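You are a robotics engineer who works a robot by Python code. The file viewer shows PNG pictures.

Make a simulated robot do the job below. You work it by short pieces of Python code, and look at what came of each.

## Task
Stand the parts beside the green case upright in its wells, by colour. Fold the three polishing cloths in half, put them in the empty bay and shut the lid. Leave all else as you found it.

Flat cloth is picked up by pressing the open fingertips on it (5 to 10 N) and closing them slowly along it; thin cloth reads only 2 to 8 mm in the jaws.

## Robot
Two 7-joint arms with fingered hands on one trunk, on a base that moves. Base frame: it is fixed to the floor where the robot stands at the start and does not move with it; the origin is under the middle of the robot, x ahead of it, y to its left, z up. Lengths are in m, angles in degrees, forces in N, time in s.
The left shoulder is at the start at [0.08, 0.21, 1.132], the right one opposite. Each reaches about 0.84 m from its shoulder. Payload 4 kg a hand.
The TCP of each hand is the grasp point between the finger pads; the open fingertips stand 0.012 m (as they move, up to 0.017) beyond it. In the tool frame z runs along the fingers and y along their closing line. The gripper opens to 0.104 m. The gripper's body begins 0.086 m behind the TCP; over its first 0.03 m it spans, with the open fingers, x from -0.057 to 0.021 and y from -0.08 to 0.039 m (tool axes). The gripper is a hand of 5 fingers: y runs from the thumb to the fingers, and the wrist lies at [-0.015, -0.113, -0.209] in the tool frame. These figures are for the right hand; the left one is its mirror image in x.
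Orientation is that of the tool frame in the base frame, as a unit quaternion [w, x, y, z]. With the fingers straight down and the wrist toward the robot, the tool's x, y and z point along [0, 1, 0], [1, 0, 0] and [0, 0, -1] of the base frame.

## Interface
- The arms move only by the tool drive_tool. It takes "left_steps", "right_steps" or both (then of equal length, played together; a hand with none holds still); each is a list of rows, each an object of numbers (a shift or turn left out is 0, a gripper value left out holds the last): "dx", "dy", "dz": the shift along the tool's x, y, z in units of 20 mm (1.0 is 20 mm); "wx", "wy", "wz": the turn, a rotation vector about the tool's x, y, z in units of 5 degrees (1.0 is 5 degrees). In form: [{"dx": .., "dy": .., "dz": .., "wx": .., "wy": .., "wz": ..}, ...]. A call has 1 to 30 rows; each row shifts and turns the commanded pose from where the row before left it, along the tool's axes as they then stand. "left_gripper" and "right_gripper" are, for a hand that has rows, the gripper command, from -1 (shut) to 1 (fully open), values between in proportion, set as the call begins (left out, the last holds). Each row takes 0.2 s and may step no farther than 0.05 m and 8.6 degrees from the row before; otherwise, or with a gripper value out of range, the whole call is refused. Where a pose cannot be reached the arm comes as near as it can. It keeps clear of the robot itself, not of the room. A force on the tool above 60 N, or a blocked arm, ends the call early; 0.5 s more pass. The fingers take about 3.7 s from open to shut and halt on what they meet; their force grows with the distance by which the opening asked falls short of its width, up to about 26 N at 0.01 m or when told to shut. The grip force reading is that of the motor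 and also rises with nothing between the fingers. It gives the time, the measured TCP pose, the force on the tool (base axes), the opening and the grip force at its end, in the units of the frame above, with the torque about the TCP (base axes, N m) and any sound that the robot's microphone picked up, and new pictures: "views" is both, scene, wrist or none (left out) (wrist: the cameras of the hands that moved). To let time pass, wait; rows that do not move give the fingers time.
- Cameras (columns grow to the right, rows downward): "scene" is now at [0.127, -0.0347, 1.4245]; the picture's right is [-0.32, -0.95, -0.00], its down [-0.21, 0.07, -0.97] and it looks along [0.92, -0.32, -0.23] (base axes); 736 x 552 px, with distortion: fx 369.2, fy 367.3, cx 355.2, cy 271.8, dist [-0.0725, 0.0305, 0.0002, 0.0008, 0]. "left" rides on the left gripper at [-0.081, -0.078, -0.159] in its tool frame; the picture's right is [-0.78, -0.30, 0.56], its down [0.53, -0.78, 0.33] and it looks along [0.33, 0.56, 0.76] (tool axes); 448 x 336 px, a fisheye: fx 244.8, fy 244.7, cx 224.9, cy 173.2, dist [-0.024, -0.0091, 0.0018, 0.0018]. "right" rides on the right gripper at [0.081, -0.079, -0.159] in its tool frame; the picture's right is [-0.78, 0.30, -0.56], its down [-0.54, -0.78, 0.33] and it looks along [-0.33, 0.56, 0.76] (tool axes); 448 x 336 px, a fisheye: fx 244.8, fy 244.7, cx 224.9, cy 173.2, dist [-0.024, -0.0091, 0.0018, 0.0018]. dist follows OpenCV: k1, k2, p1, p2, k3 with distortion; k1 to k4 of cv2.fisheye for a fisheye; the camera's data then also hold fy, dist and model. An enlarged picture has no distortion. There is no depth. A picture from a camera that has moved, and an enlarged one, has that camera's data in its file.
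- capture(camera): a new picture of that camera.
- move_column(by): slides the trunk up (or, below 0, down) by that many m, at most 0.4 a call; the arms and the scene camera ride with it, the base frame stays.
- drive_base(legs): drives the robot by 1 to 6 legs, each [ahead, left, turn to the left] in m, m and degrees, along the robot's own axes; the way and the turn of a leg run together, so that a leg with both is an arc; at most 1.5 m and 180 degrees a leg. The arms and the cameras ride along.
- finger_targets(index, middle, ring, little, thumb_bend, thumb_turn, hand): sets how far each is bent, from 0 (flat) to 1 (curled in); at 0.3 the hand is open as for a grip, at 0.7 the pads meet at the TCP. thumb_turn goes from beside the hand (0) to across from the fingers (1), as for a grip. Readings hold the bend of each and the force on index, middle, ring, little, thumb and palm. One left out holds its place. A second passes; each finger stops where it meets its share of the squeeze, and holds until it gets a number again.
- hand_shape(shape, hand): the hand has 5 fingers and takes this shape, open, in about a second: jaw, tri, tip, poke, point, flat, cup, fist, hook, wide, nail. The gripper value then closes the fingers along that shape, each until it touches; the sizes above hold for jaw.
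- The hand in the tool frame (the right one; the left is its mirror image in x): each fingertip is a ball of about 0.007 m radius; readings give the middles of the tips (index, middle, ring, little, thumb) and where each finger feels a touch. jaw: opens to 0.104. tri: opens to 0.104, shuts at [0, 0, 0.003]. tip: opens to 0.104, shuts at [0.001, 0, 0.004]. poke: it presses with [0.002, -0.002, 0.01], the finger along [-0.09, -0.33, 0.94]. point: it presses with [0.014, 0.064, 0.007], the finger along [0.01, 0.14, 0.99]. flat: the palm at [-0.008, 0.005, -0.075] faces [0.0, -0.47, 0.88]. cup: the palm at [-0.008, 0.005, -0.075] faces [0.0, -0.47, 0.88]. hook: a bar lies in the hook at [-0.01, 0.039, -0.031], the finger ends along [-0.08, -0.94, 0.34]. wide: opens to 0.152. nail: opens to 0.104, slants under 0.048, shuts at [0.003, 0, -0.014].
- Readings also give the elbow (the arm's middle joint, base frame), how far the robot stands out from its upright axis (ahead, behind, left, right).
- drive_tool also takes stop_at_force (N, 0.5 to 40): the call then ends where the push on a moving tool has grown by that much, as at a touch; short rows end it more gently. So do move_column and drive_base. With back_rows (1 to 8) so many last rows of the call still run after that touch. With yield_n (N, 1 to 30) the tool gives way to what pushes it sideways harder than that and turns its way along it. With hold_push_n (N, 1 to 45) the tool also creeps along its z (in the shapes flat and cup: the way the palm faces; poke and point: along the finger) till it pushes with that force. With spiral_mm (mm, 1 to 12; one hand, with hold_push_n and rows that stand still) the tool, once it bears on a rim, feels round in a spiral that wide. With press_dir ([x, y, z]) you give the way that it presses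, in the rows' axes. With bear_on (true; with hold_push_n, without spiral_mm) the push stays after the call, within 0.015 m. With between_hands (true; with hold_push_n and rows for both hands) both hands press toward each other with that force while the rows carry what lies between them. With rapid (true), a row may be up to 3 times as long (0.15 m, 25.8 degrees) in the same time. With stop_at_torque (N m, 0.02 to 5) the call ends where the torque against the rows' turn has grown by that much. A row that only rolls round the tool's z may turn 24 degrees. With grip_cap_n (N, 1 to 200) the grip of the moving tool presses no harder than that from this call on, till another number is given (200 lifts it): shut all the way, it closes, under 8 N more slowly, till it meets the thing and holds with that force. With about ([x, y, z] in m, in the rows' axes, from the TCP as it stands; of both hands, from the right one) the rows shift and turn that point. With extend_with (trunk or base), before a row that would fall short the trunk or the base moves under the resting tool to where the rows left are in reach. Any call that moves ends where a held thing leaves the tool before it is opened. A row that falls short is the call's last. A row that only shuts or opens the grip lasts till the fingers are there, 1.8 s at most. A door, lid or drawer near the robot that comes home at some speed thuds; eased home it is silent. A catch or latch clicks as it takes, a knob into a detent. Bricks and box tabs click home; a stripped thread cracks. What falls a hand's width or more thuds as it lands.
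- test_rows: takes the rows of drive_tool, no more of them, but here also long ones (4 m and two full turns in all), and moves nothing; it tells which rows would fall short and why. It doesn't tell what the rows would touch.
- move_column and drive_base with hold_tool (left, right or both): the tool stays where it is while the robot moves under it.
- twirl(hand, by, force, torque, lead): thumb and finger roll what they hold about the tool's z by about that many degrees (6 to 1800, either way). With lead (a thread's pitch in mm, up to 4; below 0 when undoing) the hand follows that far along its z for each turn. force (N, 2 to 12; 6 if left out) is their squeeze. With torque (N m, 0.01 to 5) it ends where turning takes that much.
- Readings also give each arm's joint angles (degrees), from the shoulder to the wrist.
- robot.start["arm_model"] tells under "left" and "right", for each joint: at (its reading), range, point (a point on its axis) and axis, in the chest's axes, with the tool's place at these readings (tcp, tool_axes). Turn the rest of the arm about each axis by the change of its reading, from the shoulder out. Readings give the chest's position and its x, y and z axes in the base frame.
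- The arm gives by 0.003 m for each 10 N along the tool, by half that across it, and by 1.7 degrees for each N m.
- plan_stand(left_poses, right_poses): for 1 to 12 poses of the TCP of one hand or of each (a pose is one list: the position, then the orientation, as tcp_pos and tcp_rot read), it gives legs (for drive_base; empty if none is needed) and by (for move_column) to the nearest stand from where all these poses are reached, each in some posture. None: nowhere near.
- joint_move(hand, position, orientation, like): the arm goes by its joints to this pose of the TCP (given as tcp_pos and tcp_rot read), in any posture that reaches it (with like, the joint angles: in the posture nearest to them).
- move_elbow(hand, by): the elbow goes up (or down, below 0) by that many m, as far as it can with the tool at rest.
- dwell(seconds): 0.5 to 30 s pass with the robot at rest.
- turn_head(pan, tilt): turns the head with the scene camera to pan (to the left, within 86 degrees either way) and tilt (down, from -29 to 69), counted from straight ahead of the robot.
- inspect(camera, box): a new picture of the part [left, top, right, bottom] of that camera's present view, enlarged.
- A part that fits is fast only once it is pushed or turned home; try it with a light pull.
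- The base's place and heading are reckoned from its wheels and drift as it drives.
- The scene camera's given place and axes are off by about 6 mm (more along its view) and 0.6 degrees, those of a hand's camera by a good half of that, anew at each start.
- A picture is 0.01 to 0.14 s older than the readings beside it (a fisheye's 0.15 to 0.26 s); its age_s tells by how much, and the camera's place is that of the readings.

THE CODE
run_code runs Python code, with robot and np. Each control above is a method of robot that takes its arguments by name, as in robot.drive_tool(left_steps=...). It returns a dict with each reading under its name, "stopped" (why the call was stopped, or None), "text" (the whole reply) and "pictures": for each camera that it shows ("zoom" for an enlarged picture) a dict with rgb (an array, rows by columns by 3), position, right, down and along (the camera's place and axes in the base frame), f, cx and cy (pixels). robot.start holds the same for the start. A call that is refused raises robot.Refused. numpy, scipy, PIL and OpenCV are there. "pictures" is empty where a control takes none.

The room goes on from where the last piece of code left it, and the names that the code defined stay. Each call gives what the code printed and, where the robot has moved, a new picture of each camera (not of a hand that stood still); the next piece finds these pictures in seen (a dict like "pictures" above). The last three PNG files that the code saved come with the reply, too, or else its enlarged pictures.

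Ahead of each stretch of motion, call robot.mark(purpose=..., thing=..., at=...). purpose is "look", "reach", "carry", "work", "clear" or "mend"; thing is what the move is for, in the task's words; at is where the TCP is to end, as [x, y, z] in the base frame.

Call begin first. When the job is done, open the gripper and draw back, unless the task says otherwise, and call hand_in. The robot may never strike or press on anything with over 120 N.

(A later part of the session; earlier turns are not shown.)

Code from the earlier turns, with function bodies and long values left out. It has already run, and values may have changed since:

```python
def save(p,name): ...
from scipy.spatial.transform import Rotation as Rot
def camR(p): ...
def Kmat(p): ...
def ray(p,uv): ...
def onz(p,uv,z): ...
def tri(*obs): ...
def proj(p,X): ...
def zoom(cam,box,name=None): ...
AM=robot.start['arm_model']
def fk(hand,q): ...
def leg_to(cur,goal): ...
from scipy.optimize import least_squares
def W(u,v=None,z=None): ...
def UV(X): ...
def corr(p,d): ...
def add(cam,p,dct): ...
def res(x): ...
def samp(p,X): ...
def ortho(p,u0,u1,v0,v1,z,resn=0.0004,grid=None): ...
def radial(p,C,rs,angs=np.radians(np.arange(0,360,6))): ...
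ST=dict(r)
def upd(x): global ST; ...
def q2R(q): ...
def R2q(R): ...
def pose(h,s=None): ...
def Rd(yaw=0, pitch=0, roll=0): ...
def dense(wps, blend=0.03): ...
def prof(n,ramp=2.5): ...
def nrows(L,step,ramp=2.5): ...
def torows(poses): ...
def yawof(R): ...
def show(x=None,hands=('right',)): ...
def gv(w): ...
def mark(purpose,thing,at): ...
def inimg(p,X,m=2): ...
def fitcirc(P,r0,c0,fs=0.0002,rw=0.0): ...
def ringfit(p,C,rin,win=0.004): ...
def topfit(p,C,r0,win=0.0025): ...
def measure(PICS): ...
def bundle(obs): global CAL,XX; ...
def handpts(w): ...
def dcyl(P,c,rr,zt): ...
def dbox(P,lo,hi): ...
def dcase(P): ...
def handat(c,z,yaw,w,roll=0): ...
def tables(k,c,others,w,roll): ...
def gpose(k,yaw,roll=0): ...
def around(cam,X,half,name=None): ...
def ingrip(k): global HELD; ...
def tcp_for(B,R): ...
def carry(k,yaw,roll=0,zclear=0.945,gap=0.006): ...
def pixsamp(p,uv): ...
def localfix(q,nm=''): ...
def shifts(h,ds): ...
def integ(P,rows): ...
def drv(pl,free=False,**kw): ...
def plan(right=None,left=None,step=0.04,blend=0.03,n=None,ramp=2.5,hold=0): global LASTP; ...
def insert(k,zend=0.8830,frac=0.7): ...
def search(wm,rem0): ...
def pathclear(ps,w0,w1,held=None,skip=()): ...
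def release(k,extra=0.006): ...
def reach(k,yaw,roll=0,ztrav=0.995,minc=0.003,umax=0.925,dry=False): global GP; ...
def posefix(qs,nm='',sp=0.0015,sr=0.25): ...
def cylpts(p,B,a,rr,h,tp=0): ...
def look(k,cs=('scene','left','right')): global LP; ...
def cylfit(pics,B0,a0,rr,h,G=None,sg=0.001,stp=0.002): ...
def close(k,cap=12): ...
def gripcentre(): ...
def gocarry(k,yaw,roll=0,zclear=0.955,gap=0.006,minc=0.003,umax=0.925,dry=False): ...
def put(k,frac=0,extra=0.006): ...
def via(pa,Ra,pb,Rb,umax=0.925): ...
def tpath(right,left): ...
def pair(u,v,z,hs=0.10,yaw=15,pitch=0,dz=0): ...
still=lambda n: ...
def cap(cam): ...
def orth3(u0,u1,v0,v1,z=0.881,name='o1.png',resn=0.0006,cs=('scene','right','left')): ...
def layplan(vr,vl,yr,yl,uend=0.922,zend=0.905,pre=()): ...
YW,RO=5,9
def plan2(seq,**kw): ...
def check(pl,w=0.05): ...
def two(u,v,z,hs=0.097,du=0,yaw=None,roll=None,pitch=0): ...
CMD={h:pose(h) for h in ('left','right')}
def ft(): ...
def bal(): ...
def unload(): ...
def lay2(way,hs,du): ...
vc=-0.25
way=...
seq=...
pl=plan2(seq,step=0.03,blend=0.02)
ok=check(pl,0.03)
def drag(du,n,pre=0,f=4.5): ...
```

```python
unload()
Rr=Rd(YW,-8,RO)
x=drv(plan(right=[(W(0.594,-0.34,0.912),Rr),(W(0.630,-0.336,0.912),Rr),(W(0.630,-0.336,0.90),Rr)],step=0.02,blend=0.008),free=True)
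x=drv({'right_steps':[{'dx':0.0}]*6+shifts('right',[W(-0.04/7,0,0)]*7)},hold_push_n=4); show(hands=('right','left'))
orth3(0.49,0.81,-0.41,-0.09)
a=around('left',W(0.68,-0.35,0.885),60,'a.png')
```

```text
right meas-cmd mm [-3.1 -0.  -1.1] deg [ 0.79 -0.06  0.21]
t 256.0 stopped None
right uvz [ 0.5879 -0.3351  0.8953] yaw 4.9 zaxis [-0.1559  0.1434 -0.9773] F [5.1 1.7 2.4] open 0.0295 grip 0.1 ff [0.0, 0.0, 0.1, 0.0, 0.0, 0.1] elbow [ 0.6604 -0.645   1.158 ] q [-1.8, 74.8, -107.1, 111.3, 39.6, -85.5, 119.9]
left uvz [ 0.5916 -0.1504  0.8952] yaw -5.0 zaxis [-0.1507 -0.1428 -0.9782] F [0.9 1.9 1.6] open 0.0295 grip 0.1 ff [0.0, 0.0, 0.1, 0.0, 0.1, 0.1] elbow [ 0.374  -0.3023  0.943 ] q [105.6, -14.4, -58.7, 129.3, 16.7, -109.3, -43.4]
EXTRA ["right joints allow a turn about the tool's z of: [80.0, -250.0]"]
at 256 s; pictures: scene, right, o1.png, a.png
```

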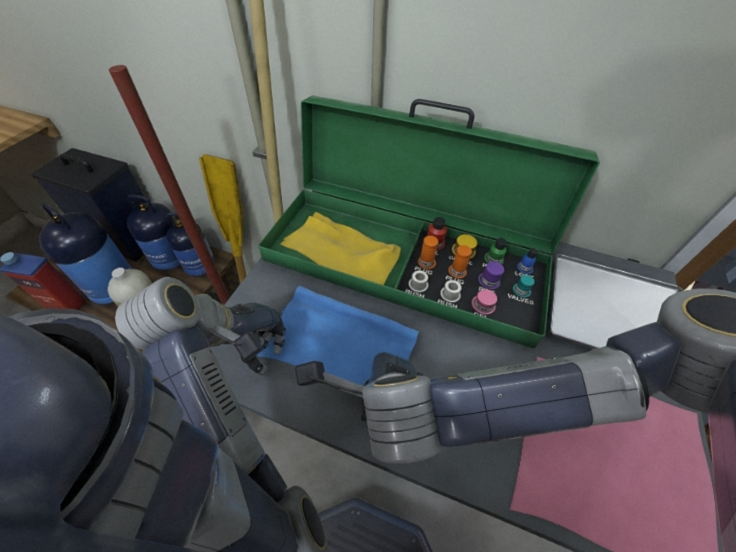

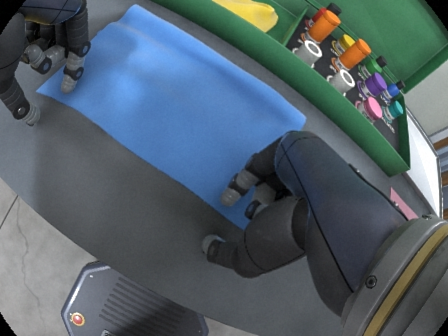

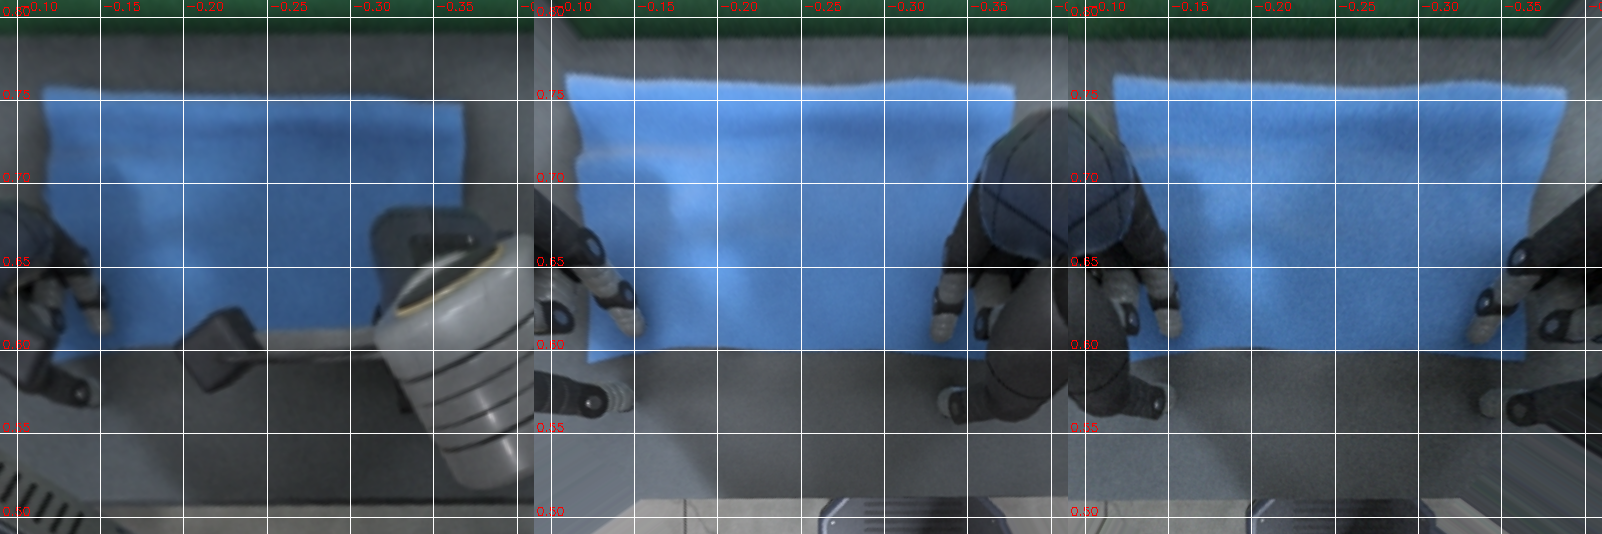

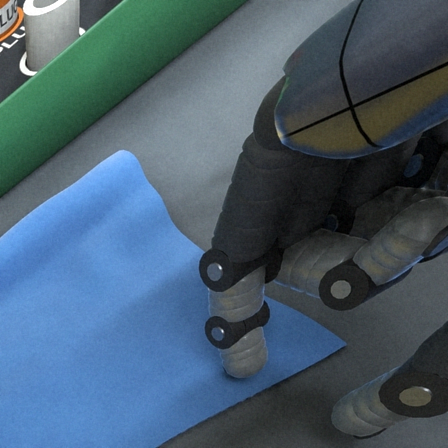

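```python
unload()
seq=[two(0.593,-0.244,0.912,hs=0.093,pitch=-8),two(0.625,-0.244,0.912,hs=0.093,pitch=-8),two(0.625,-0.244,0.90,hs=0.093,pitch=-8)]
full=seq+[two(u,-0.244,0.895,hs=0.093,pitch=-8) for u in (0.60,0.575,0.55,0.54,0.53)]
t=tpath([s[0] for s in full],[s[1] for s in full]); print(t)
if t.startswith('every'):
    x=drv(plan2(seq,step=0.02,blend=0.008),free=True)
    x=drag(-0.095,12,pre=6,f=4); show(hands=('right','left'))
    orth3(0.47,0.79,-0.41,-0.09)
```

```text
every row is in reach
left meas-cmd mm [0.3 0.5 0.5] deg [ 0.14 -0.13  0.01]
right meas-cmd mm [-1.2 -0.3 -1.4] deg [ 0.25  0.08 -0.  ]
t 262.0 stopped None
right uvz [ 0.5277 -0.3375  0.8954] yaw 5.3 zaxis [-0.1547  0.1418 -0.9777] F [ 0.6  2.1 -0.1] open 0.0291 grip 0.0 ff [0.0, 0.1, 0.0, 0.0, 0.0, 0.0] elbow [ 0.6511 -0.6134  1.13  ] q [-8.2, 69.1, -106.9, 116.5, 35.5, -95.4, 127.4]
left uvz [ 0.5293 -0.1513  0.8955] yaw -4.8 zaxis [-0.1506 -0.143  -0.9782] F [ 1.4 -0.   1.5] open 0.027 grip 0.0 ff [0.0, 0.1, 0.0, 0.1, 0.0, 0.0] elbow [ 0.3735 -0.3451  0.96  ] q [97.6, -22.0, -34.0, 136.3, 19.8, -113.9, -58.9]
EXTRA ["left joints allow a turn about the tool's z of: [0.0, -40.0]", "right joints allow a turn about the tool's z of: [60.0, -260.0]"]
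at 262 s; pictures: scene, right, left, o1.png
```

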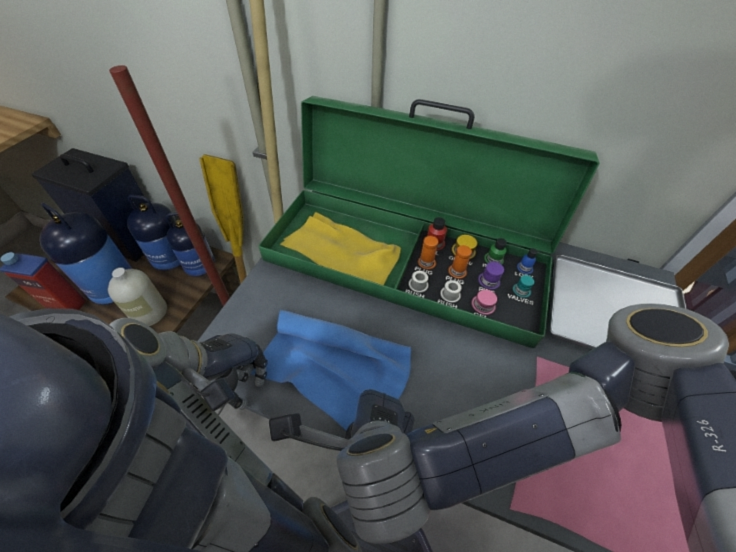

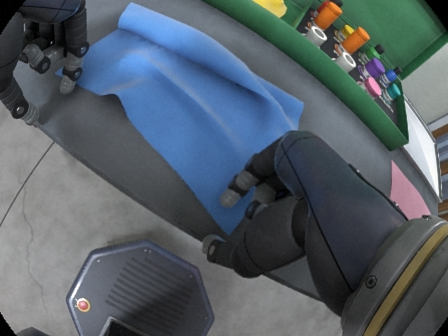

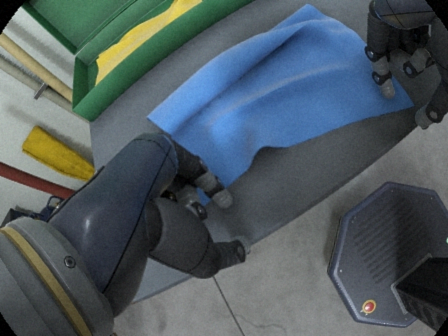

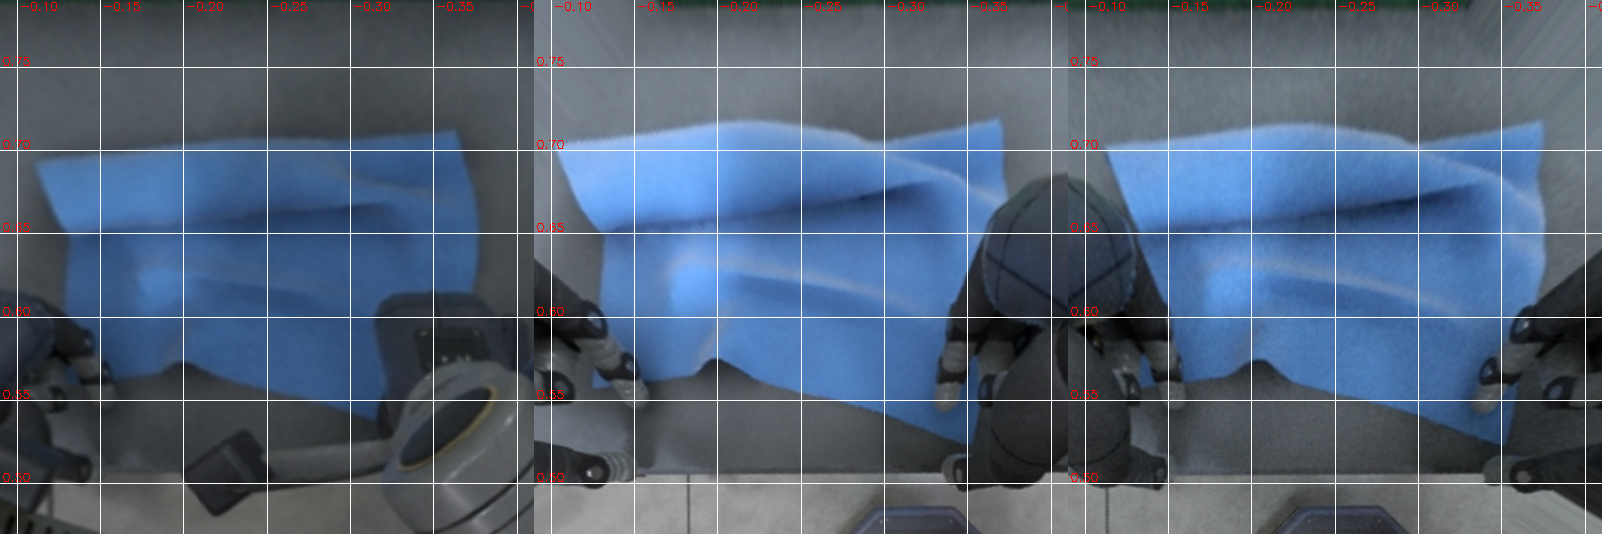

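```python
unload()
seq=[two(0.54,-0.244,0.92,hs=0.095,pitch=-8),two(0.62,-0.244,0.975,hs=0.11,pitch=-4)]
pl=plan2(seq,step=0.03,blend=0.015,hold=1); ok=check(pl,0.03)
if ok:
    x=drv(pl,free=True); show(hands=('right','left'))
    orth3(0.47,0.79,-0.41,-0.09)
    a=around('right',W(0.63,-0.17,0.885),70,'a.png'); b=around('left',W(0.63,-0.32,0.885),70,'b.png')
```

```text
8 every row is in reach cam gap 0.086 (0.141, 'case', 6)
left meas-cmd mm [0.5 0.6 0.6] deg [ 0.01 -0.28 -0.02]
right meas-cmd mm [ 0.8  0.4 -1.2] deg [0.41 0.33 0.21]
t 266.7 stopped None
right uvz [ 0.6208 -0.3536  0.9738] yaw 4.9 zaxis [-0.0898  0.1549 -0.9838] F [-1.2  1.  -1.3] open 0.0279 grip 0.1 ff [0.0, 0.0, 0.0, 0.0, 0.0, 0.0] elbow [ 0.6639 -0.6778  1.188 ] q [4.5, 81.3, -95.5, 117.4, 46.1, -92.3, 111.8]
left uvz [ 0.6205 -0.1334  0.9756] yaw -5.0 zaxis [-0.0829 -0.1546 -0.9845] F [ 1.1  0.7 -1.6] open 0.0267 grip 0.1 ff [0.1, 0.0, 0.1, 0.1, 0.0, 0.0] elbow [ 0.3043 -0.0584  0.983 ] q [-75.3, -35.3, 105.4, 130.7, 56.5, -97.4, 3.6]
EXTRA ["left joints allow a turn about the tool's z of: [120.0, -40.0]", "right joints allow a turn about the tool's z of: [70.0, -70.0]"]
at 267 s; pictures: scene, right, left, o1.png, a.png, b.png
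```

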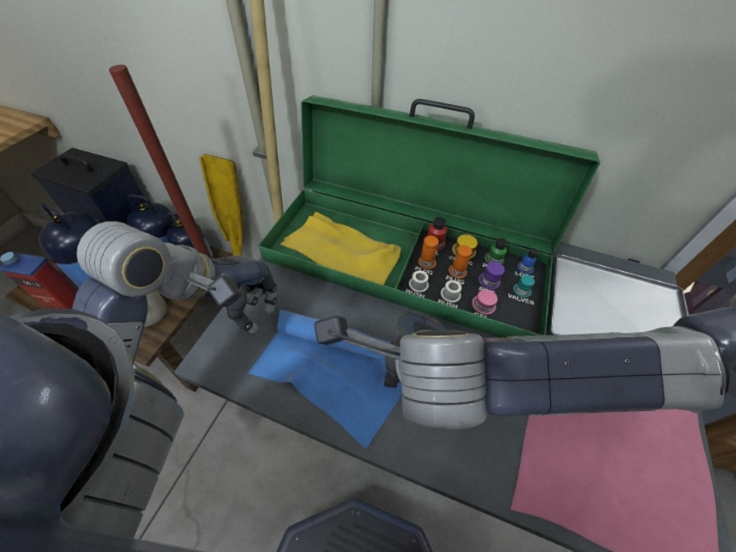

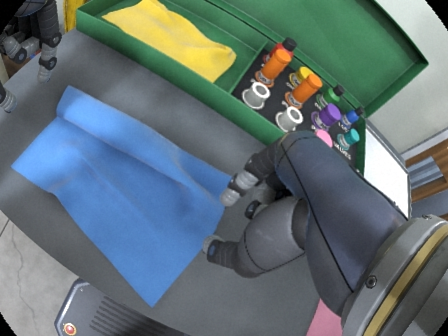

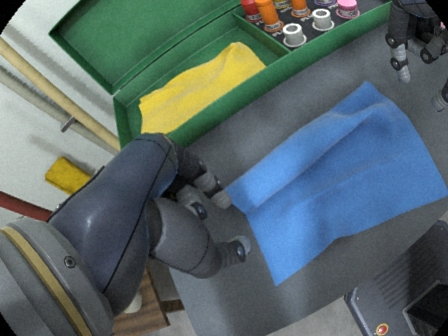

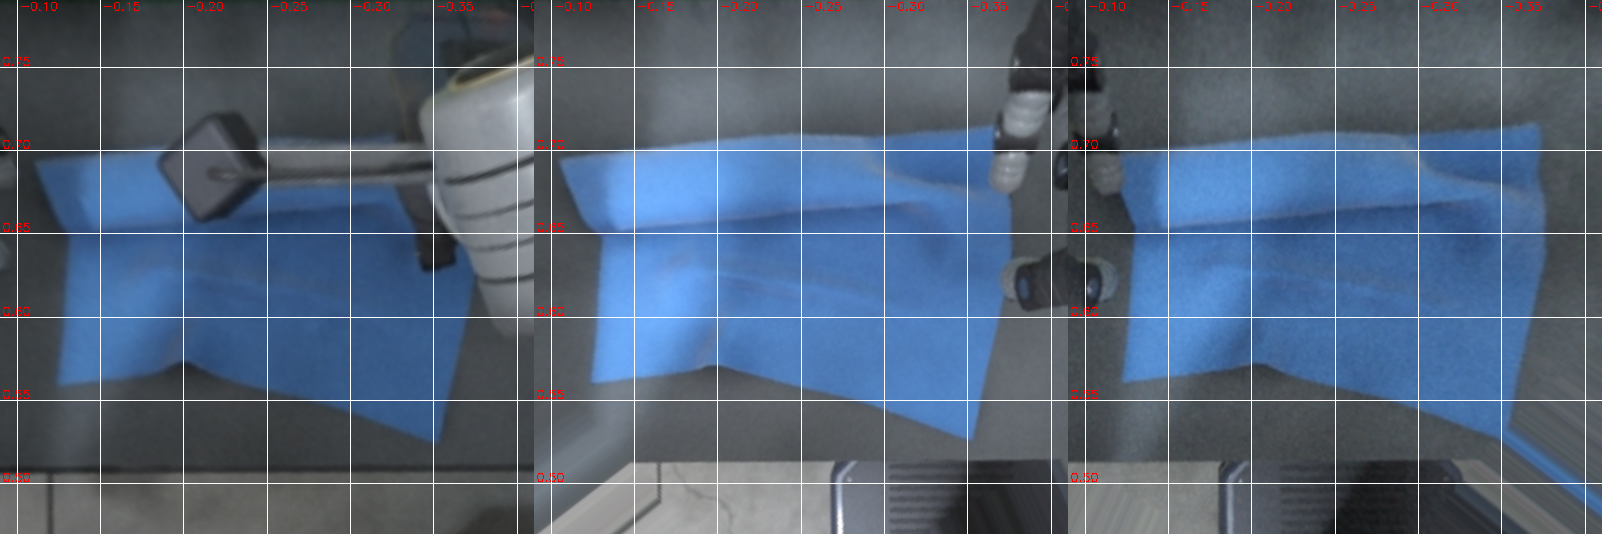

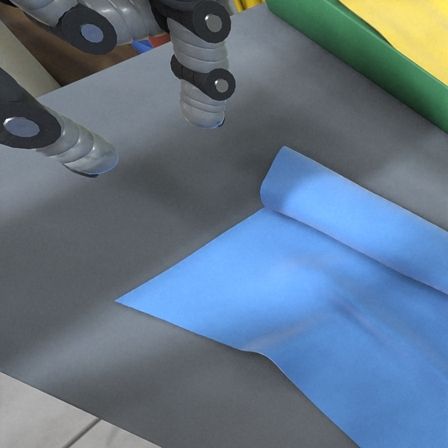

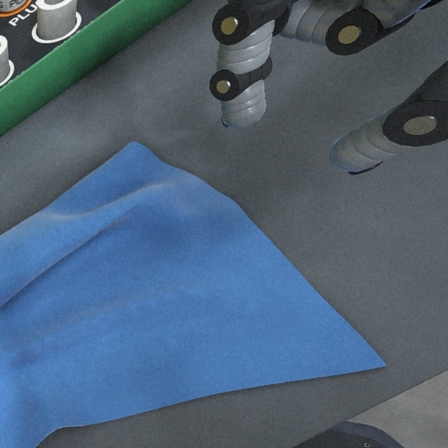

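```python
PT=-0.2
def RR(pitch=PT,yaw=None): return Rd(YW if yaw is None else yaw,pitch,RO)
def RLf(pitch=PT,yaw=None): return Rd(-(YW if yaw is None else yaw),pitch,-RO)
rp=[(W(0.573,-0.336,0.93),RR()),(W(0.573,-0.336,0.893),RR())]; lp=[(W(0.601,-0.152,0.93),RLf()),(W(0.601,-0.152,0.893),RLf())]
rest=[two(0.62,-0.245,1.0),two(0.70,-0.245,1.11),two(0.765,-0.245,1.10),two(0.68,-0.245,0.99),two(0.60,-0.245,0.92),two(0.57,-0.245,0.90),two(0.65,-0.245,0.93),two(0.65,-0.245,0.893)]
print(tpath(rp+[s[0] for s in rest],lp+[s[1] for s in rest]))
```

```text
left hand would fall short: row 5 (row 5: joint 1, 2 at its end (1 is at the shoulder); short by 0.065 m and 0.0 degrees; another posture of the arm reaches the last pose; with extend_with the robot looks for a place from which the rows are in reach)
at 267 s; pictures: scene
```

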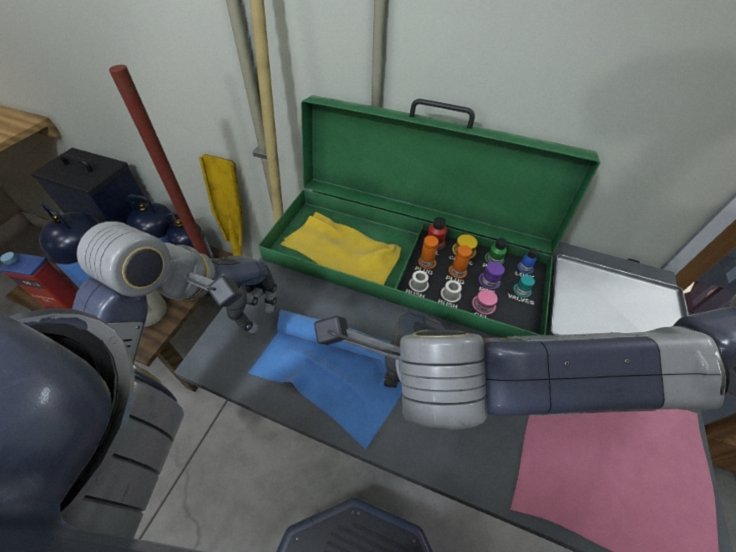

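```python
def chest(): 
    A=np.array(ST['chest axes']).T; u,s,vt=np.linalg.svd(A); return np.array(ST['chest position']),u@vt
def fkw(h,q):
    c,A=chest(); p,R,pts=fk(h,q); return c+A@p,A@R,pts@A.T+c
def ik(h,P,q0,fix=None,w=1e-4):
    rng=np.array(AM[h]['range']); q0=np.clip(np.array(q0,float),rng[:,0]+0.01,rng[:,1]-0.01)
    def f(q):
        p,R,pts=fkw(h,q); o=[(p-P[0]),0.3*Rot.from_matrix(R.T@P[1]).as_rotvec(),w*np.radians(q-q0)]
        if fix: o.append([(q[fix[0]]-fix[1])*0.003])
        return np.concatenate(o)
    s=least_squares(f,q0,bounds=(rng[:,0],rng[:,1])); return s.x,np.linalg.norm(s.fun[:6]),UV(fkw(h,s.x)[2][3])
print(UV(fkw('left',ST['left_joint angles'])[0]),UV(pose('left')[0]))
for nm,P in (('now',pose('left')),('pinch',lp[1]),('high',rest[2][1]),('end',rest[5][1]),('pink',two(0.648,-0.695,0.893)[1]),('bay',two(0.924,-0.16,0.92)[1])):
    print(nm); q=[80,31,-73,108,40,-77,0]
    for j2 in (10,25,40,55,70,85,100):
        q,e,el=ik('left',P,q,fix=(1,j2)); print('  ',q.round(0),'err %.4f'%e,el.round(2))
```

```text
[ 0.6186 -0.1317  0.9758] [ 0.6205 -0.1334  0.9756]
now
   [  63.   12.  -24.  131.   37. -115.  -16.] err 0.0075 [ 0.38 -0.17  0.93]
   [  96.   25.  -62.  131.   49. -106.   -3.] err 0.0000 [ 0.34 -0.1   0.95]
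   [106.  40. -78. 131.  58. -93.   7.] err 0.0000 [ 0.3  -0.04  1.  ]
   [107.  55. -86. 130.  65. -81.  15.] err 0.0027 [0.28 0.01 1.06]
   [107.  70. -93. 130.  70. -67.  21.] err 0.0028 [0.26 0.05 1.13]
   [ 106.   85. -100.  131.   74.  -52.   25.] err 0.0000 [0.26 0.07 1.21]
   [ 102.  100. -108.  131.   78.  -37.   31.] err 0.0000 [0.28 0.07 1.29]
pinch
   [ 107.    5.  -69.  125.   34. -105.  -25.] err 0.0424 [ 0.34 -0.2   0.93]
   [107.  23. -85. 125.  42. -95.  -4.] err 0.0555 [ 0.31 -0.11  0.95]
   [ 107.   44. -102.  127.   45.  -77.   15.] err 0.0514 [ 0.29 -0.02  1.02]
   [ 107.   60. -114.  128.   44.  -59.   27.] err 0.0363 [0.27 0.03 1.09]
   [ 107.   73. -123.  129.   43.  -43.   36.] err 0.0172 [0.26 0.06 1.15]
   [ 105.   85. -129.  130.   38.  -30.   46.] err 0.0000 [0.27 0.07 1.22]
   [  90.  100. -140.  130.    6.  -22.   92.] err 0.0000 [0.35 0.08 1.3 ]
high
   [  24.   34.    0.  118.   28. -113.   -5.] err 0.0604 [ 0.5  -0.15  0.97]
   [  27.   40.   -4.  114.   30. -115.   -2.] err 0.0387 [ 0.52 -0.13  0.99]
   [  35.   46.  -14.  110.   37. -115.    4.] err 0.0178 [ 0.53 -0.09  1.01]
   [  48.   55.  -31.  107.   51. -110.   15.] err 0.0000 [ 0.52 -0.03  1.04]
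   [ 66.  70. -55. 107.  69. -91.  26.] err 0.0000 [0.47 0.05 1.12]
   [ 74.  85. -70. 107.  81. -75.  30.] err 0.0000 [0.43 0.08 1.2 ]
   [ 77. 100. -81. 107.  92. -59.  31.] err 0.0000 [0.41 0.08 1.28]
end
   [ 107.    2.  -58.  129.   37. -112.  -32.] err 0.0476 [ 0.35 -0.22  0.93]
   [ 107.   19.  -75.  129.   44. -105.  -10.] err 0.0687 [ 0.32 -0.13  0.95]
   [ 107.   44. -100.  131.   46.  -84.   16.] err 0.0717 [ 0.29 -0.02  1.02]
   [ 107.   62. -116.  133.   42.  -62.   31.] err 0.0563 [0.27 0.04 1.1 ]
   [ 107.   77. -126.  133.   37.  -43.   42.] err 0.0358 [0.26 0.06 1.17]
   [ 107.   88. -133.  133.   31.  -29.   52.] err 0.0141 [0.26 0.07 1.23]
   [ 101.  100. -141.  134.    8.  -19.   82.] err 0.0000 [0.3  0.07 1.3 ]
pink
   [-63.  19.   0.  95. -26. -84.  56.] err 0.0212 [ 0.4  -0.29  0.94]
   [-71.  25.  11.  91. -29. -86.  52.] err 0.0000 [ 0.4  -0.32  0.95]
   [-106.   40.   65.   91.  -49.  -71.   33.] err 0.0000 [ 0.3  -0.39  1.  ]
   [-107.   54.   79.   88.  -59.  -62.   24.] err 0.0139 [ 0.28 -0.44  1.05]
   [-107.   71.   98.   88.  -70.  -45.   13.] err 0.0155 [ 0.27 -0.48  1.14]
   [-107.   85.  113.   91.  -80.  -29.    9.] err 0.0000 [ 0.27 -0.5   1.21]
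   [-97. 100. 131.  91. -97. -11.   7.] err 0.0000 [ 0.32 -0.5   1.3 ]
bay
   [ 25.  35.   0.  75.  24. -74. -24.] err 0.0550 [ 0.51 -0.15  0.97]
   [ 25.  40.   0.  69.  24. -76. -25.] err 0.0340 [ 0.53 -0.14  0.99]
   [ 25.  46.   0.  63.  24. -78. -25.] err 0.0128 [ 0.55 -0.13  1.01]
   [ 44.  55. -43.  58.  51. -68. -12.] err 0.0000 [ 0.53 -0.04  1.05]
   [ 54.  70. -79.  58.  78. -52.  -4.] err 0.0000 [0.52 0.02 1.12]
   [  53.   85. -106.   58.  106.  -37.   -4.] err 0.0000 [0.53 0.04 1.21]
   [  44.  100. -139.   58.  160.  -24.  -28.] err 0.0000 [ 0.57 -0.    1.3 ]
at 267 s; pictures: none, as the robot has not moved
```

```python
def sub(seqR,seqL,n):
    out=[]
    for h,sq in (('right',seqR),('left',seqL)):
        f,L=dense([CMD[h]]+sq,0.001); out.append(sq)
    return out
for vc in (-0.25,-0.33,-0.42):
    rest=[two(0.60,-0.245,0.95),two(0.62,-0.245,1.0),two(0.65,(-0.245+vc)/2,1.06),two(0.70,vc,1.10),two(0.765,vc,1.10),two(0.72,vc,1.04),two(0.68,vc,0.99),two(0.62,vc,0.93),two(0.57,vc,0.90),two(0.65,vc,0.93),two(0.65,vc,0.893),two(0.65,vc,1.02),two(0.69,-0.16,1.03),two(0.79,-0.16,1.0),two(0.92,-0.16,0.92)]
    print(vc,tpath(rp+[s[0] for s in rest],lp+[s[1] for s in rest]))
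```

```text
-0.25 left hand would fall short: row 7, 8, 17 (row 7: joint 1, 2 at its end (1 is at the shoulder); short by 0.055 m and 0.0 degrees; another posture of the arm reaches the last pose; with extend_with the robot looks for a place from which the rows are in reach)
-0.33 left hand would fall short: row 6, 7, 8, 17 (row 6: joint 1, 2 at its end (1 is at the shoulder); short by 0.043 m and 0.0 degrees; another posture of the arm reaches the last pose; with extend_with the robot looks for a place from which the rows are in reach)
-0.42 left hand would fall short: row 6, 7, 8, 9, 10, 15, 16 (row 6: joint 1, 2 at its end (1 is at the shoulder); short by 0.108 m and 0.0 degrees; another posture of the arm reaches the last pose; with extend_with the robot looks for a place from which the rows are in reach)
right hand would fall short: row 15, 16 (row 15: the arm would meet the other arm; short by 0.015 m and 0.0 degrees; another posture of the arm reaches the last pose; with extend_with the robot looks for a place from which the rows are in reach)
at 267 s; pictures: scene
```

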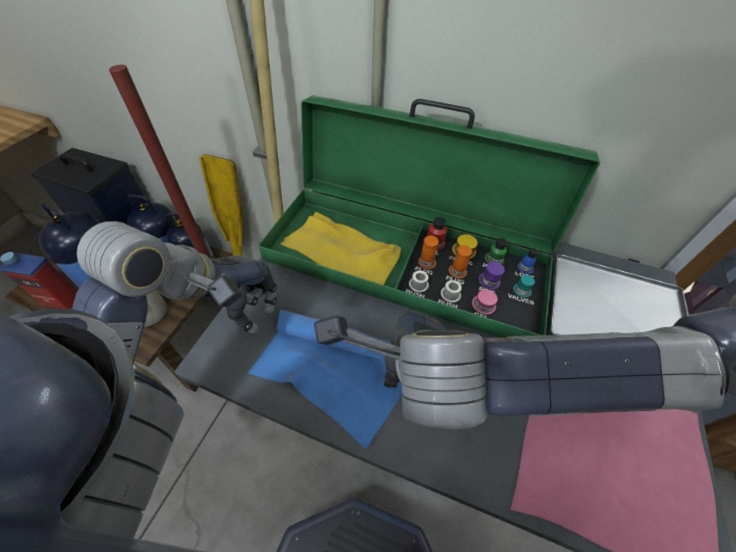

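```python
qn=np.array(ST['left_joint angles'])
for tgt,q0 in (((W(0.62,-0.133,0.976),pose('left')[1]),[80,25,-60,131,49,-106,-3]),((W(0.64,-0.10,1.02),RLf()),[80,35,-50,120,49,-106,-3]),((W(0.66,-0.10,1.05),RLf()),[70,50,-55,115,60,-100,10])):
    q,e,el=ik('left',tgt,q0); print(q.round(0),e,el)
    for t in np.linspace(0,1,9):
        p,R,pts=fkw('left',qn+(q-qn)*t); print('   ',UV(p).round(3),'elbow',UV(pts[3]).round(2),'wrist',UV(pts[5]).round(2),'cam',UV(p+R@np.array([-.081,-.079,-.159])).round(2))
p,R=pose('right'); print('right cam',UV(p+R@np.array([.081,-.079,-.159])))
```

```text
[  91.   22.  -56.  131.   47. -109.   -5.] 1.7846314785537697e-08 [ 0.349  -0.1137  0.9473]
    [ 0.619 -0.132  0.976] elbow [ 0.3  -0.06  0.98] wrist [ 0.52 -0.07  1.19] cam [ 0.55 -0.18  1.15]
    [ 0.578 -0.165  0.933] elbow [ 0.27 -0.11  0.97] wrist [ 0.51 -0.08  1.14] cam [ 0.53 -0.19  1.12]
    [ 0.567 -0.21   0.921] elbow [ 0.26 -0.17  0.95] wrist [ 0.5  -0.09  1.12] cam [ 0.53 -0.2   1.11]
    [ 0.582 -0.246  0.934] elbow [ 0.28 -0.21  0.94] wrist [ 0.51 -0.1   1.11] cam [ 0.53 -0.21  1.12]
    [ 0.611 -0.259  0.959] elbow [ 0.32 -0.23  0.93] wrist [ 0.52 -0.11  1.12] cam [ 0.54 -0.22  1.14]
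    [ 0.638 -0.248  0.984] elbow [ 0.35 -0.22  0.93] wrist [ 0.53 -0.11  1.14] cam [ 0.55 -0.22  1.16]
    [ 0.653 -0.219  0.998] elbow [ 0.38 -0.2   0.93] wrist [ 0.53 -0.1   1.17] cam [ 0.56 -0.21  1.17]
    [ 0.648 -0.178  0.996] elbow [ 0.38 -0.15  0.94] wrist [ 0.53 -0.09  1.18] cam [ 0.56 -0.2   1.17]
    [ 0.62  -0.133  0.976] elbow [ 0.35 -0.11  0.95] wrist [ 0.53 -0.08  1.19] cam [ 0.55 -0.18  1.15]
[  84.   34.  -44.  126.   58. -109.   -1.] 1.35333797448043e-08 [ 0.3686 -0.0583  0.9728]
    [ 0.619 -0.132  0.976] elbow [ 0.3  -0.06  0.98] wrist [ 0.52 -0.07  1.19] cam [ 0.55 -0.18  1.15]
    [ 0.584 -0.172  0.938] elbow [ 0.27 -0.11  0.96] wrist [ 0.51 -0.08  1.14] cam [ 0.54 -0.19  1.13]
    [ 0.583 -0.219  0.934] elbow [ 0.27 -0.17  0.95] wrist [ 0.51 -0.09  1.12] cam [ 0.54 -0.2   1.12]
    [ 0.607 -0.251  0.956] elbow [ 0.3  -0.21  0.94] wrist [ 0.52 -0.1   1.11] cam [ 0.55 -0.2   1.14]
    [ 0.64  -0.257  0.991] elbow [ 0.35 -0.23  0.93] wrist [ 0.53 -0.1   1.13] cam [ 0.56 -0.2   1.16]
    [ 0.667 -0.24   1.024] elbow [ 0.39 -0.21  0.93] wrist [ 0.54 -0.09  1.16] cam [ 0.56 -0.2   1.18]
    [ 0.68  -0.204  1.043] elbow [ 0.41 -0.17  0.94] wrist [ 0.55 -0.07  1.19] cam [ 0.57 -0.18  1.2 ]
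    [ 0.673 -0.156  1.042] elbow [ 0.41 -0.11  0.95] wrist [ 0.54 -0.06  1.21] cam [ 0.56 -0.17  1.2 ]
    [ 0.64 -0.1   1.02] elbow [ 0.37 -0.06  0.97] wrist [ 0.53 -0.04  1.22] cam [ 0.56 -0.15  1.19]
[  83.   46.  -48.  123.   66. -104.    8.] 1.7368352565670175e-08 [ 0.3764 -0.0053  1.0134]
    [ 0.619 -0.132  0.976] elbow [ 0.3  -0.06  0.98] wrist [ 0.52 -0.07  1.19] cam [ 0.55 -0.18  1.15]
    [ 0.591 -0.184  0.941] elbow [ 0.28 -0.12  0.96] wrist [ 0.51 -0.08  1.14] cam [ 0.54 -0.19  1.13]
    [ 0.6   -0.239  0.948] elbow [ 0.29 -0.18  0.94] wrist [ 0.52 -0.09  1.12] cam [ 0.55 -0.2   1.13]
    [ 0.633 -0.271  0.985] elbow [ 0.33 -0.22  0.93] wrist [ 0.53 -0.1   1.12] cam [ 0.56 -0.21  1.15]
    [ 0.669 -0.275  1.034] elbow [ 0.38 -0.22  0.93] wrist [ 0.55 -0.1   1.14] cam [ 0.57 -0.2   1.19]
    [ 0.695 -0.254  1.075] elbow [ 0.43 -0.19  0.94] wrist [ 0.56 -0.09  1.18] cam [ 0.58 -0.19  1.22]
    [ 0.705 -0.217  1.095] elbow [ 0.45 -0.13  0.95] wrist [ 0.56 -0.07  1.22] cam [ 0.58 -0.18  1.24]
    [ 0.697 -0.166  1.085] elbow [ 0.43 -0.06  0.98] wrist [ 0.56 -0.06  1.25] cam [ 0.58 -0.17  1.24]
    [ 0.66 -0.1   1.05] elbow [ 0.38 -0.01  1.01] wrist [ 0.55 -0.04  1.25] cam [ 0.58 -0.15  1.22]
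right cam [ 0.5508 -0.3052  1.1494]
at 267 s; pictures: none, as the robot has not moved
```

```python
tgt=(W(0.64,-0.10,1.02),RLf())
mark('mend','blue polishing cloth',tgt[0])
x=upd(robot.joint_move(hand='left',position=[float(v) for v in tgt[0]],orientation=R2q(tgt[1]),like=[84,34,-44,126,58,-109,-1])); show(hands=('left',))
CMD['left']=pose('left')
for vc in (-0.25,-0.33,-0.42):
    rest=[two(0.60,-0.245,0.95),two(0.62,-0.245,1.0),two(0.65,(-0.245+vc)/2,1.06),two(0.70,vc,1.10),two(0.765,vc,1.10),two(0.72,vc,1.04),two(0.68,vc,0.99),two(0.62,vc,0.93),two(0.57,vc,0.90),two(0.65,vc,0.93),two(0.65,vc,0.893),two(0.65,vc,1.02),two(0.69,-0.16,1.03),two(0.79,-0.16,1.0),two(0.92,-0.16,0.92)]
    print(vc,tpath(rp+[s[0] for s in rest],lp+[s[1] for s in rest]))
```

```text
t 272.3 stopped None
left uvz [ 0.6401 -0.0995  1.0203] yaw -5.1 zaxis [-0.0154 -0.1542 -0.9879] F [1.1 0.7 2.3] open 0.0267 grip 0.1 ff [0.0, 0.0, 0.0, 0.0, 0.1, 0.1] elbow [ 0.347 -0.044  0.987] q [91.2, 37.6, -52.1, 125.9, 62.1, -103.9, 0.6]
-0.25 every row is in reach
-0.33 every row is in reach
-0.42 every row is in reach
at 272 s; pictures: scene, left
```

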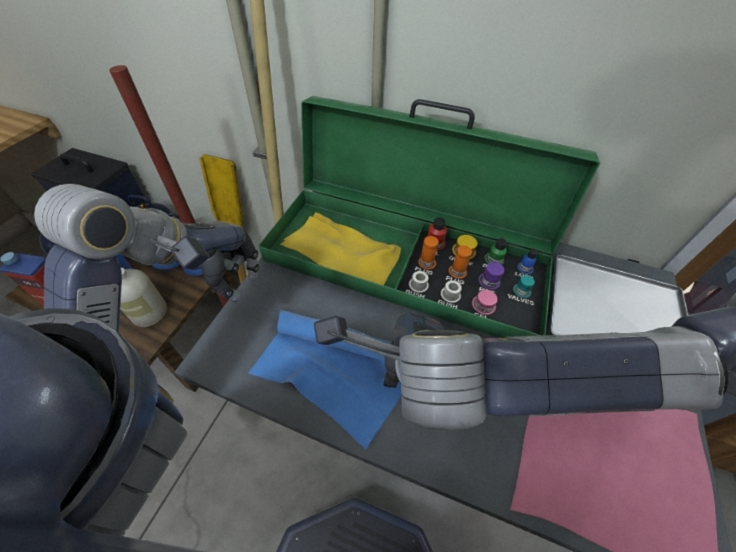

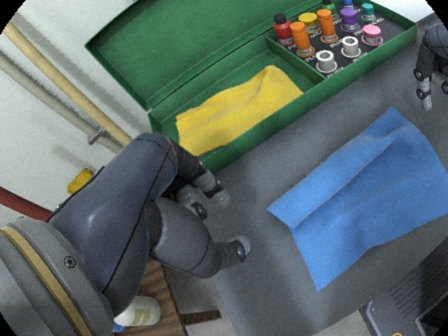

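```python
mark('mend','blue polishing cloth',W(0.573,-0.336,0.893))
pl=plan(right=[(W(0.573,-0.336,0.935),RR()),(W(0.573,-0.336,0.897),RR())],left=[(W(0.601,-0.152,0.945),RLf()),(W(0.601,-0.152,0.897),RLf())],step=0.03,blend=0.02,hold=1); ok=check(pl,0.04)
x=drv(pl,free=True,right_gripper=gv(0.04),left_gripper=gv(0.04)); F0=ft()
x=drv(still(7),hold_push_n=8); show(hands=('right','left')); bal()
x=drv(still(4),hold_push_n=8,right_gripper=-1,left_gripper=-1,grip_cap_n=18); show(hands=('right','left')); print(x['right_fingertips'],x['left_fingertips'])
a=around('right',pose('left')[0]+W(0,-0.005,0),45,'a.png'); b=around('left',pose('right')[0]+W(0,0.005,0),45,'b.png')
orth3(0.47,0.79,-0.41,-0.09)
```

```text
9 every row is in reach cam gap 0.092 (0.1369, 'case', 0)
left meas-cmd mm [-0.6 -1.4 -0.4] deg [0.16 0.11 0.08]
right meas-cmd mm [ 0.4 -0.2 -0.4] deg [0.09 0.05 0.08]
t 276.4 stopped None
right uvz [ 0.5736 -0.3357  0.8922] yaw 4.8 zaxis [-0.0129  0.1574 -0.9874] F [-0.8 -1.9  7.1] open 0.04 grip 0.1 ff [0.0, 0.0, 0.0, 0.0, 0.0, 0.0] elbow [ 0.6547 -0.6205  1.14  ] q [-6.7, 70.8, -110.8, 113.8, 28.3, -94.0, 126.8]
left uvz [ 0.5999 -0.1545  0.8917] yaw -5.1 zaxis [-0.0213 -0.1522 -0.9881] F [0.5 1.6 7.2] open 0.0418 grip 6.1 ff [0.0, 0.1, 0.0, 0.0, 0.0, 0.0] elbow [ 0.35   -0.3185  0.95  ] q [86.9, -16.9, -36.7, 129.8, 25.3, -100.6, -46.9]
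EXTRA ['left_mean force: [1.76, 0.56, 5.18]', 'right_mean force: [-0.86, -0.75, 4.99]', "left joints allow a turn about the tool's z of: [40.0, -60.0]", "right joints allow a turn about the tool's z of: [60.0, -280.0]"]
right dF [-0.4 -2.1  6. ] dM [-0.02 -0.13  0.03] centre of pressure y 0.023 [0.0, 0.0, 0.0, 0.0, 0.0, 0.0] z 0.8922
left dF [0.1 0.9 6.3] dM [0.02 0.4  0.02] centre of pressure y -0.064 [0.0, 0.1, 0.0, 0.0, 0.0, 0.0] z 0.8917
t 279.9 stopped None
right uvz [ 0.5725 -0.3361  0.8899] yaw 4.9 zaxis [-0.0097  0.1553 -0.9878] F [-2.8 -2.2  8.4] open 0.0139 grip 17.8 ff [0.0, 0.1, 0.0, 0.1, 0.1, 0.1] elbow [ 0.6544 -0.6196  1.138 ] q [-6.8, 70.4, -111.1, 113.5, 27.8, -93.9, 126.8]
left uvz [ 0.5998 -0.1567  0.8903] yaw -5.2 zaxis [-0.0171 -0.1529 -0.9881] F [-2.4 -1.3  7.4] open 0.0112 grip 17.6 ff [0.0, 0.0, 0.0, 0.0, 0.1, 0.0] elbow [ 0.3501 -0.3216  0.951 ] q [86.7, -17.5, -36.4, 129.6, 25.2, -100.1, -47.4]
EXTRA ['left_mean force: [-1.46, -0.32, 8.3]', 'right_mean force: [-3.24, -0.86, 8.38]', "left joints allow a turn about the tool's z of: [40.0, -60.0]", "right joints allow a turn about the tool's z of: [60.0, -280.0]"]
[[0.0017, 0.0125, 0.0013], [-0.008, -0.003, -0.0587], [-0.0255, -0.0036, -0.0651], [-0.0374, -0.0047, -0.0706], [0.0018, -0.002, -0.0001]] [[-0.0046, 0.0073, 0.0016], [0.0075, -0.0034, -0.0583], [0.0251, -0.0037, -0.0652], [0.0372, -0.0057, -0.0705], [-0.0019, -0.0068, 0.0015]]
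at 280 s; pictures: scene, right, left, a.png, b.png, o1.png
```

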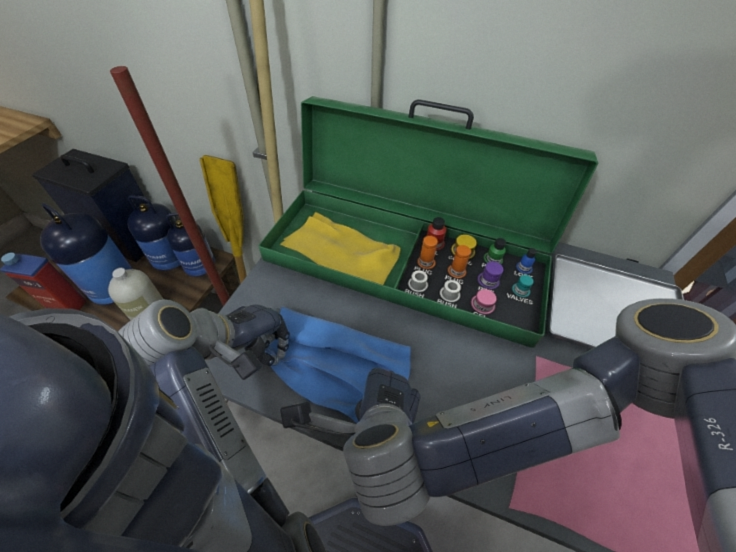

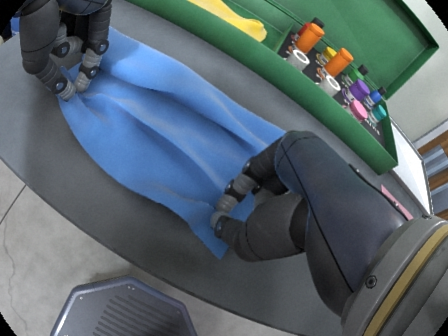

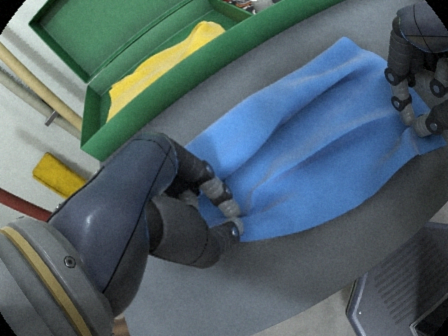

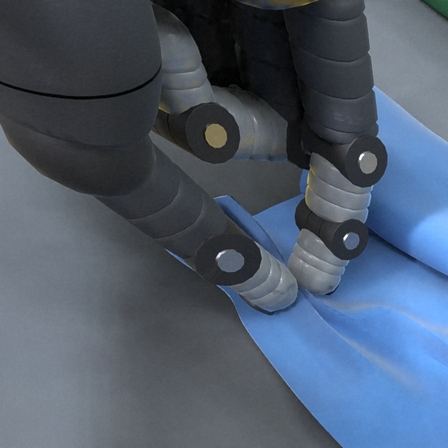

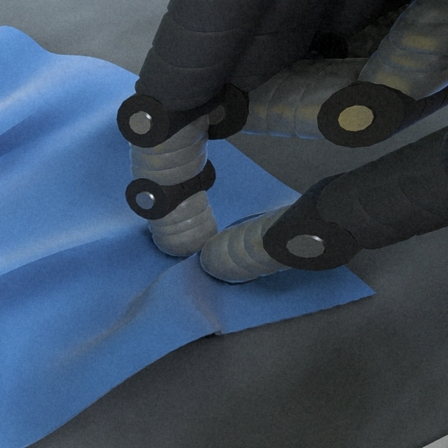

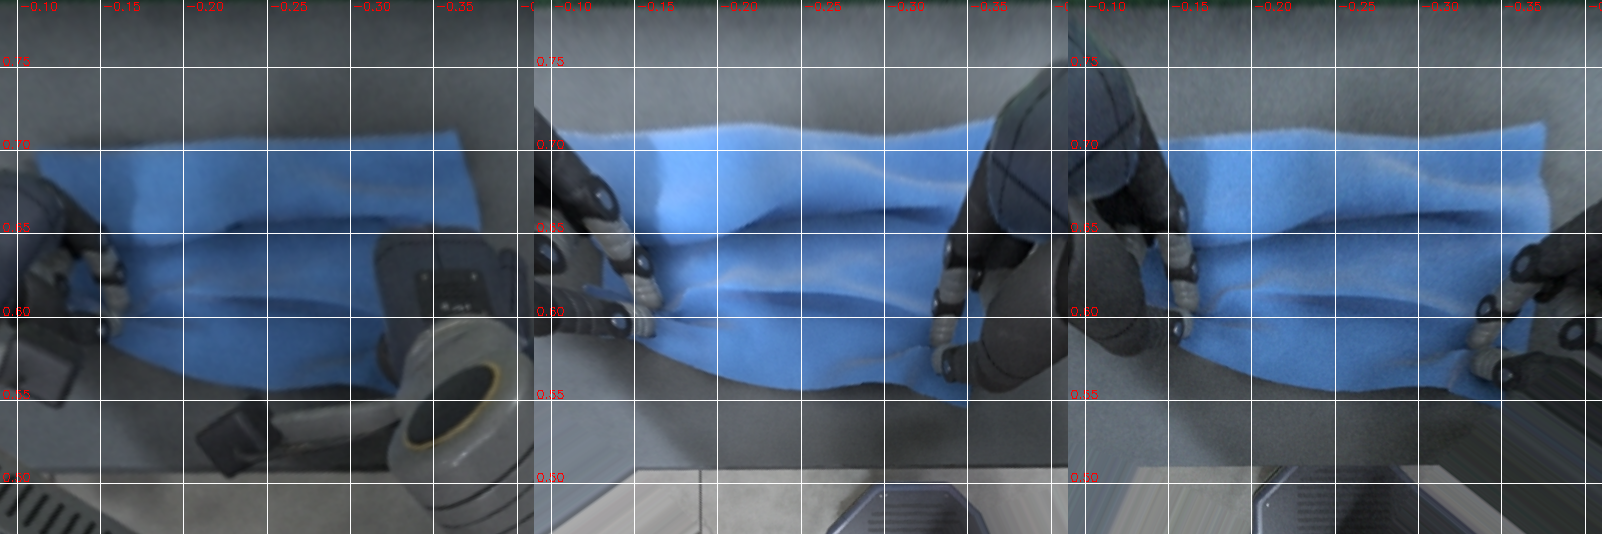

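```python
unload()
vc=-0.415
seq=[two(0.61,-0.247,0.95,hs=0.0905,du=0.008),two(0.67,-0.26,1.04,hs=0.091),two(0.72,-0.31,1.12,hs=0.092),two(0.765,vc,1.125,hs=0.092)]
pl=plan2(seq,step=0.026,blend=0.05,hold=3); ok=check(pl,0.0)
rest=[two(0.745,vc,1.075),two(0.66,vc,0.985),two(0.575,vc,0.897),two(0.65,vc,0.93),two(0.65,vc,0.893),two(0.65,vc,1.02),two(0.69,-0.16,1.03),two(0.79,-0.16,1.0),two(0.92,-0.16,0.92)]
t=tpath(LASTP['right'][1:]+[s[0] for s in rest],LASTP['left'][1:]+[s[1] for s in rest]); print(t)
if ok and t.startswith('every'):
    mark('mend','blue polishing cloth',seq[-1][0][0])
    x=drv(pl,free=True); show(hands=('right','left'))
    b=around('scene',W(0.765,vc,1.0),110,'b.png')
```

```text
21 every row is in reach cam gap 0.084 (0.1476, 'case', 6)
every row is in reach
t 281.5 stopped stopped in row 7 (left hand): the held thing left the tool; the commanded pose is now the measured one
right uvz [ 0.6406 -0.3432  0.9998] yaw 5.0 zaxis [-0.0181  0.1534 -0.988 ] F [-2.4  0.2 -0.2] open 0.0109 grip 7.6 ff [0.0, 0.0, 0.1, 0.1, 0.1, 0.1] elbow [ 0.6668 -0.6683  1.202 ] q [2.6, 84.3, -92.4, 115.6, 46.2, -94.3, 109.7]
left uvz [ 0.6501 -0.1618  1.0036] yaw -4.6 zaxis [-0.0167 -0.1601 -0.987 ] F [-1.   1.6 -1.3] open 0.0 grip 5.5 ff [0.0, 0.0, 0.0, 0.0, 0.1, 0.1] elbow [ 0.3842 -0.1081  0.951 ] q [73.2, 23.9, -44.8, 132.4, 44.7, -109.5, 2.5]
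EXTRA ["left joints allow a turn about the tool's z of: [210.0, -30.0]", "right joints allow a turn about the tool's z of: [70.0, -70.0]", 'stopped in row 7 (left hand): the held thing left the tool; the commanded pose is now the measured one']
at 282 s; pictures: scene, right, left, b.png
```

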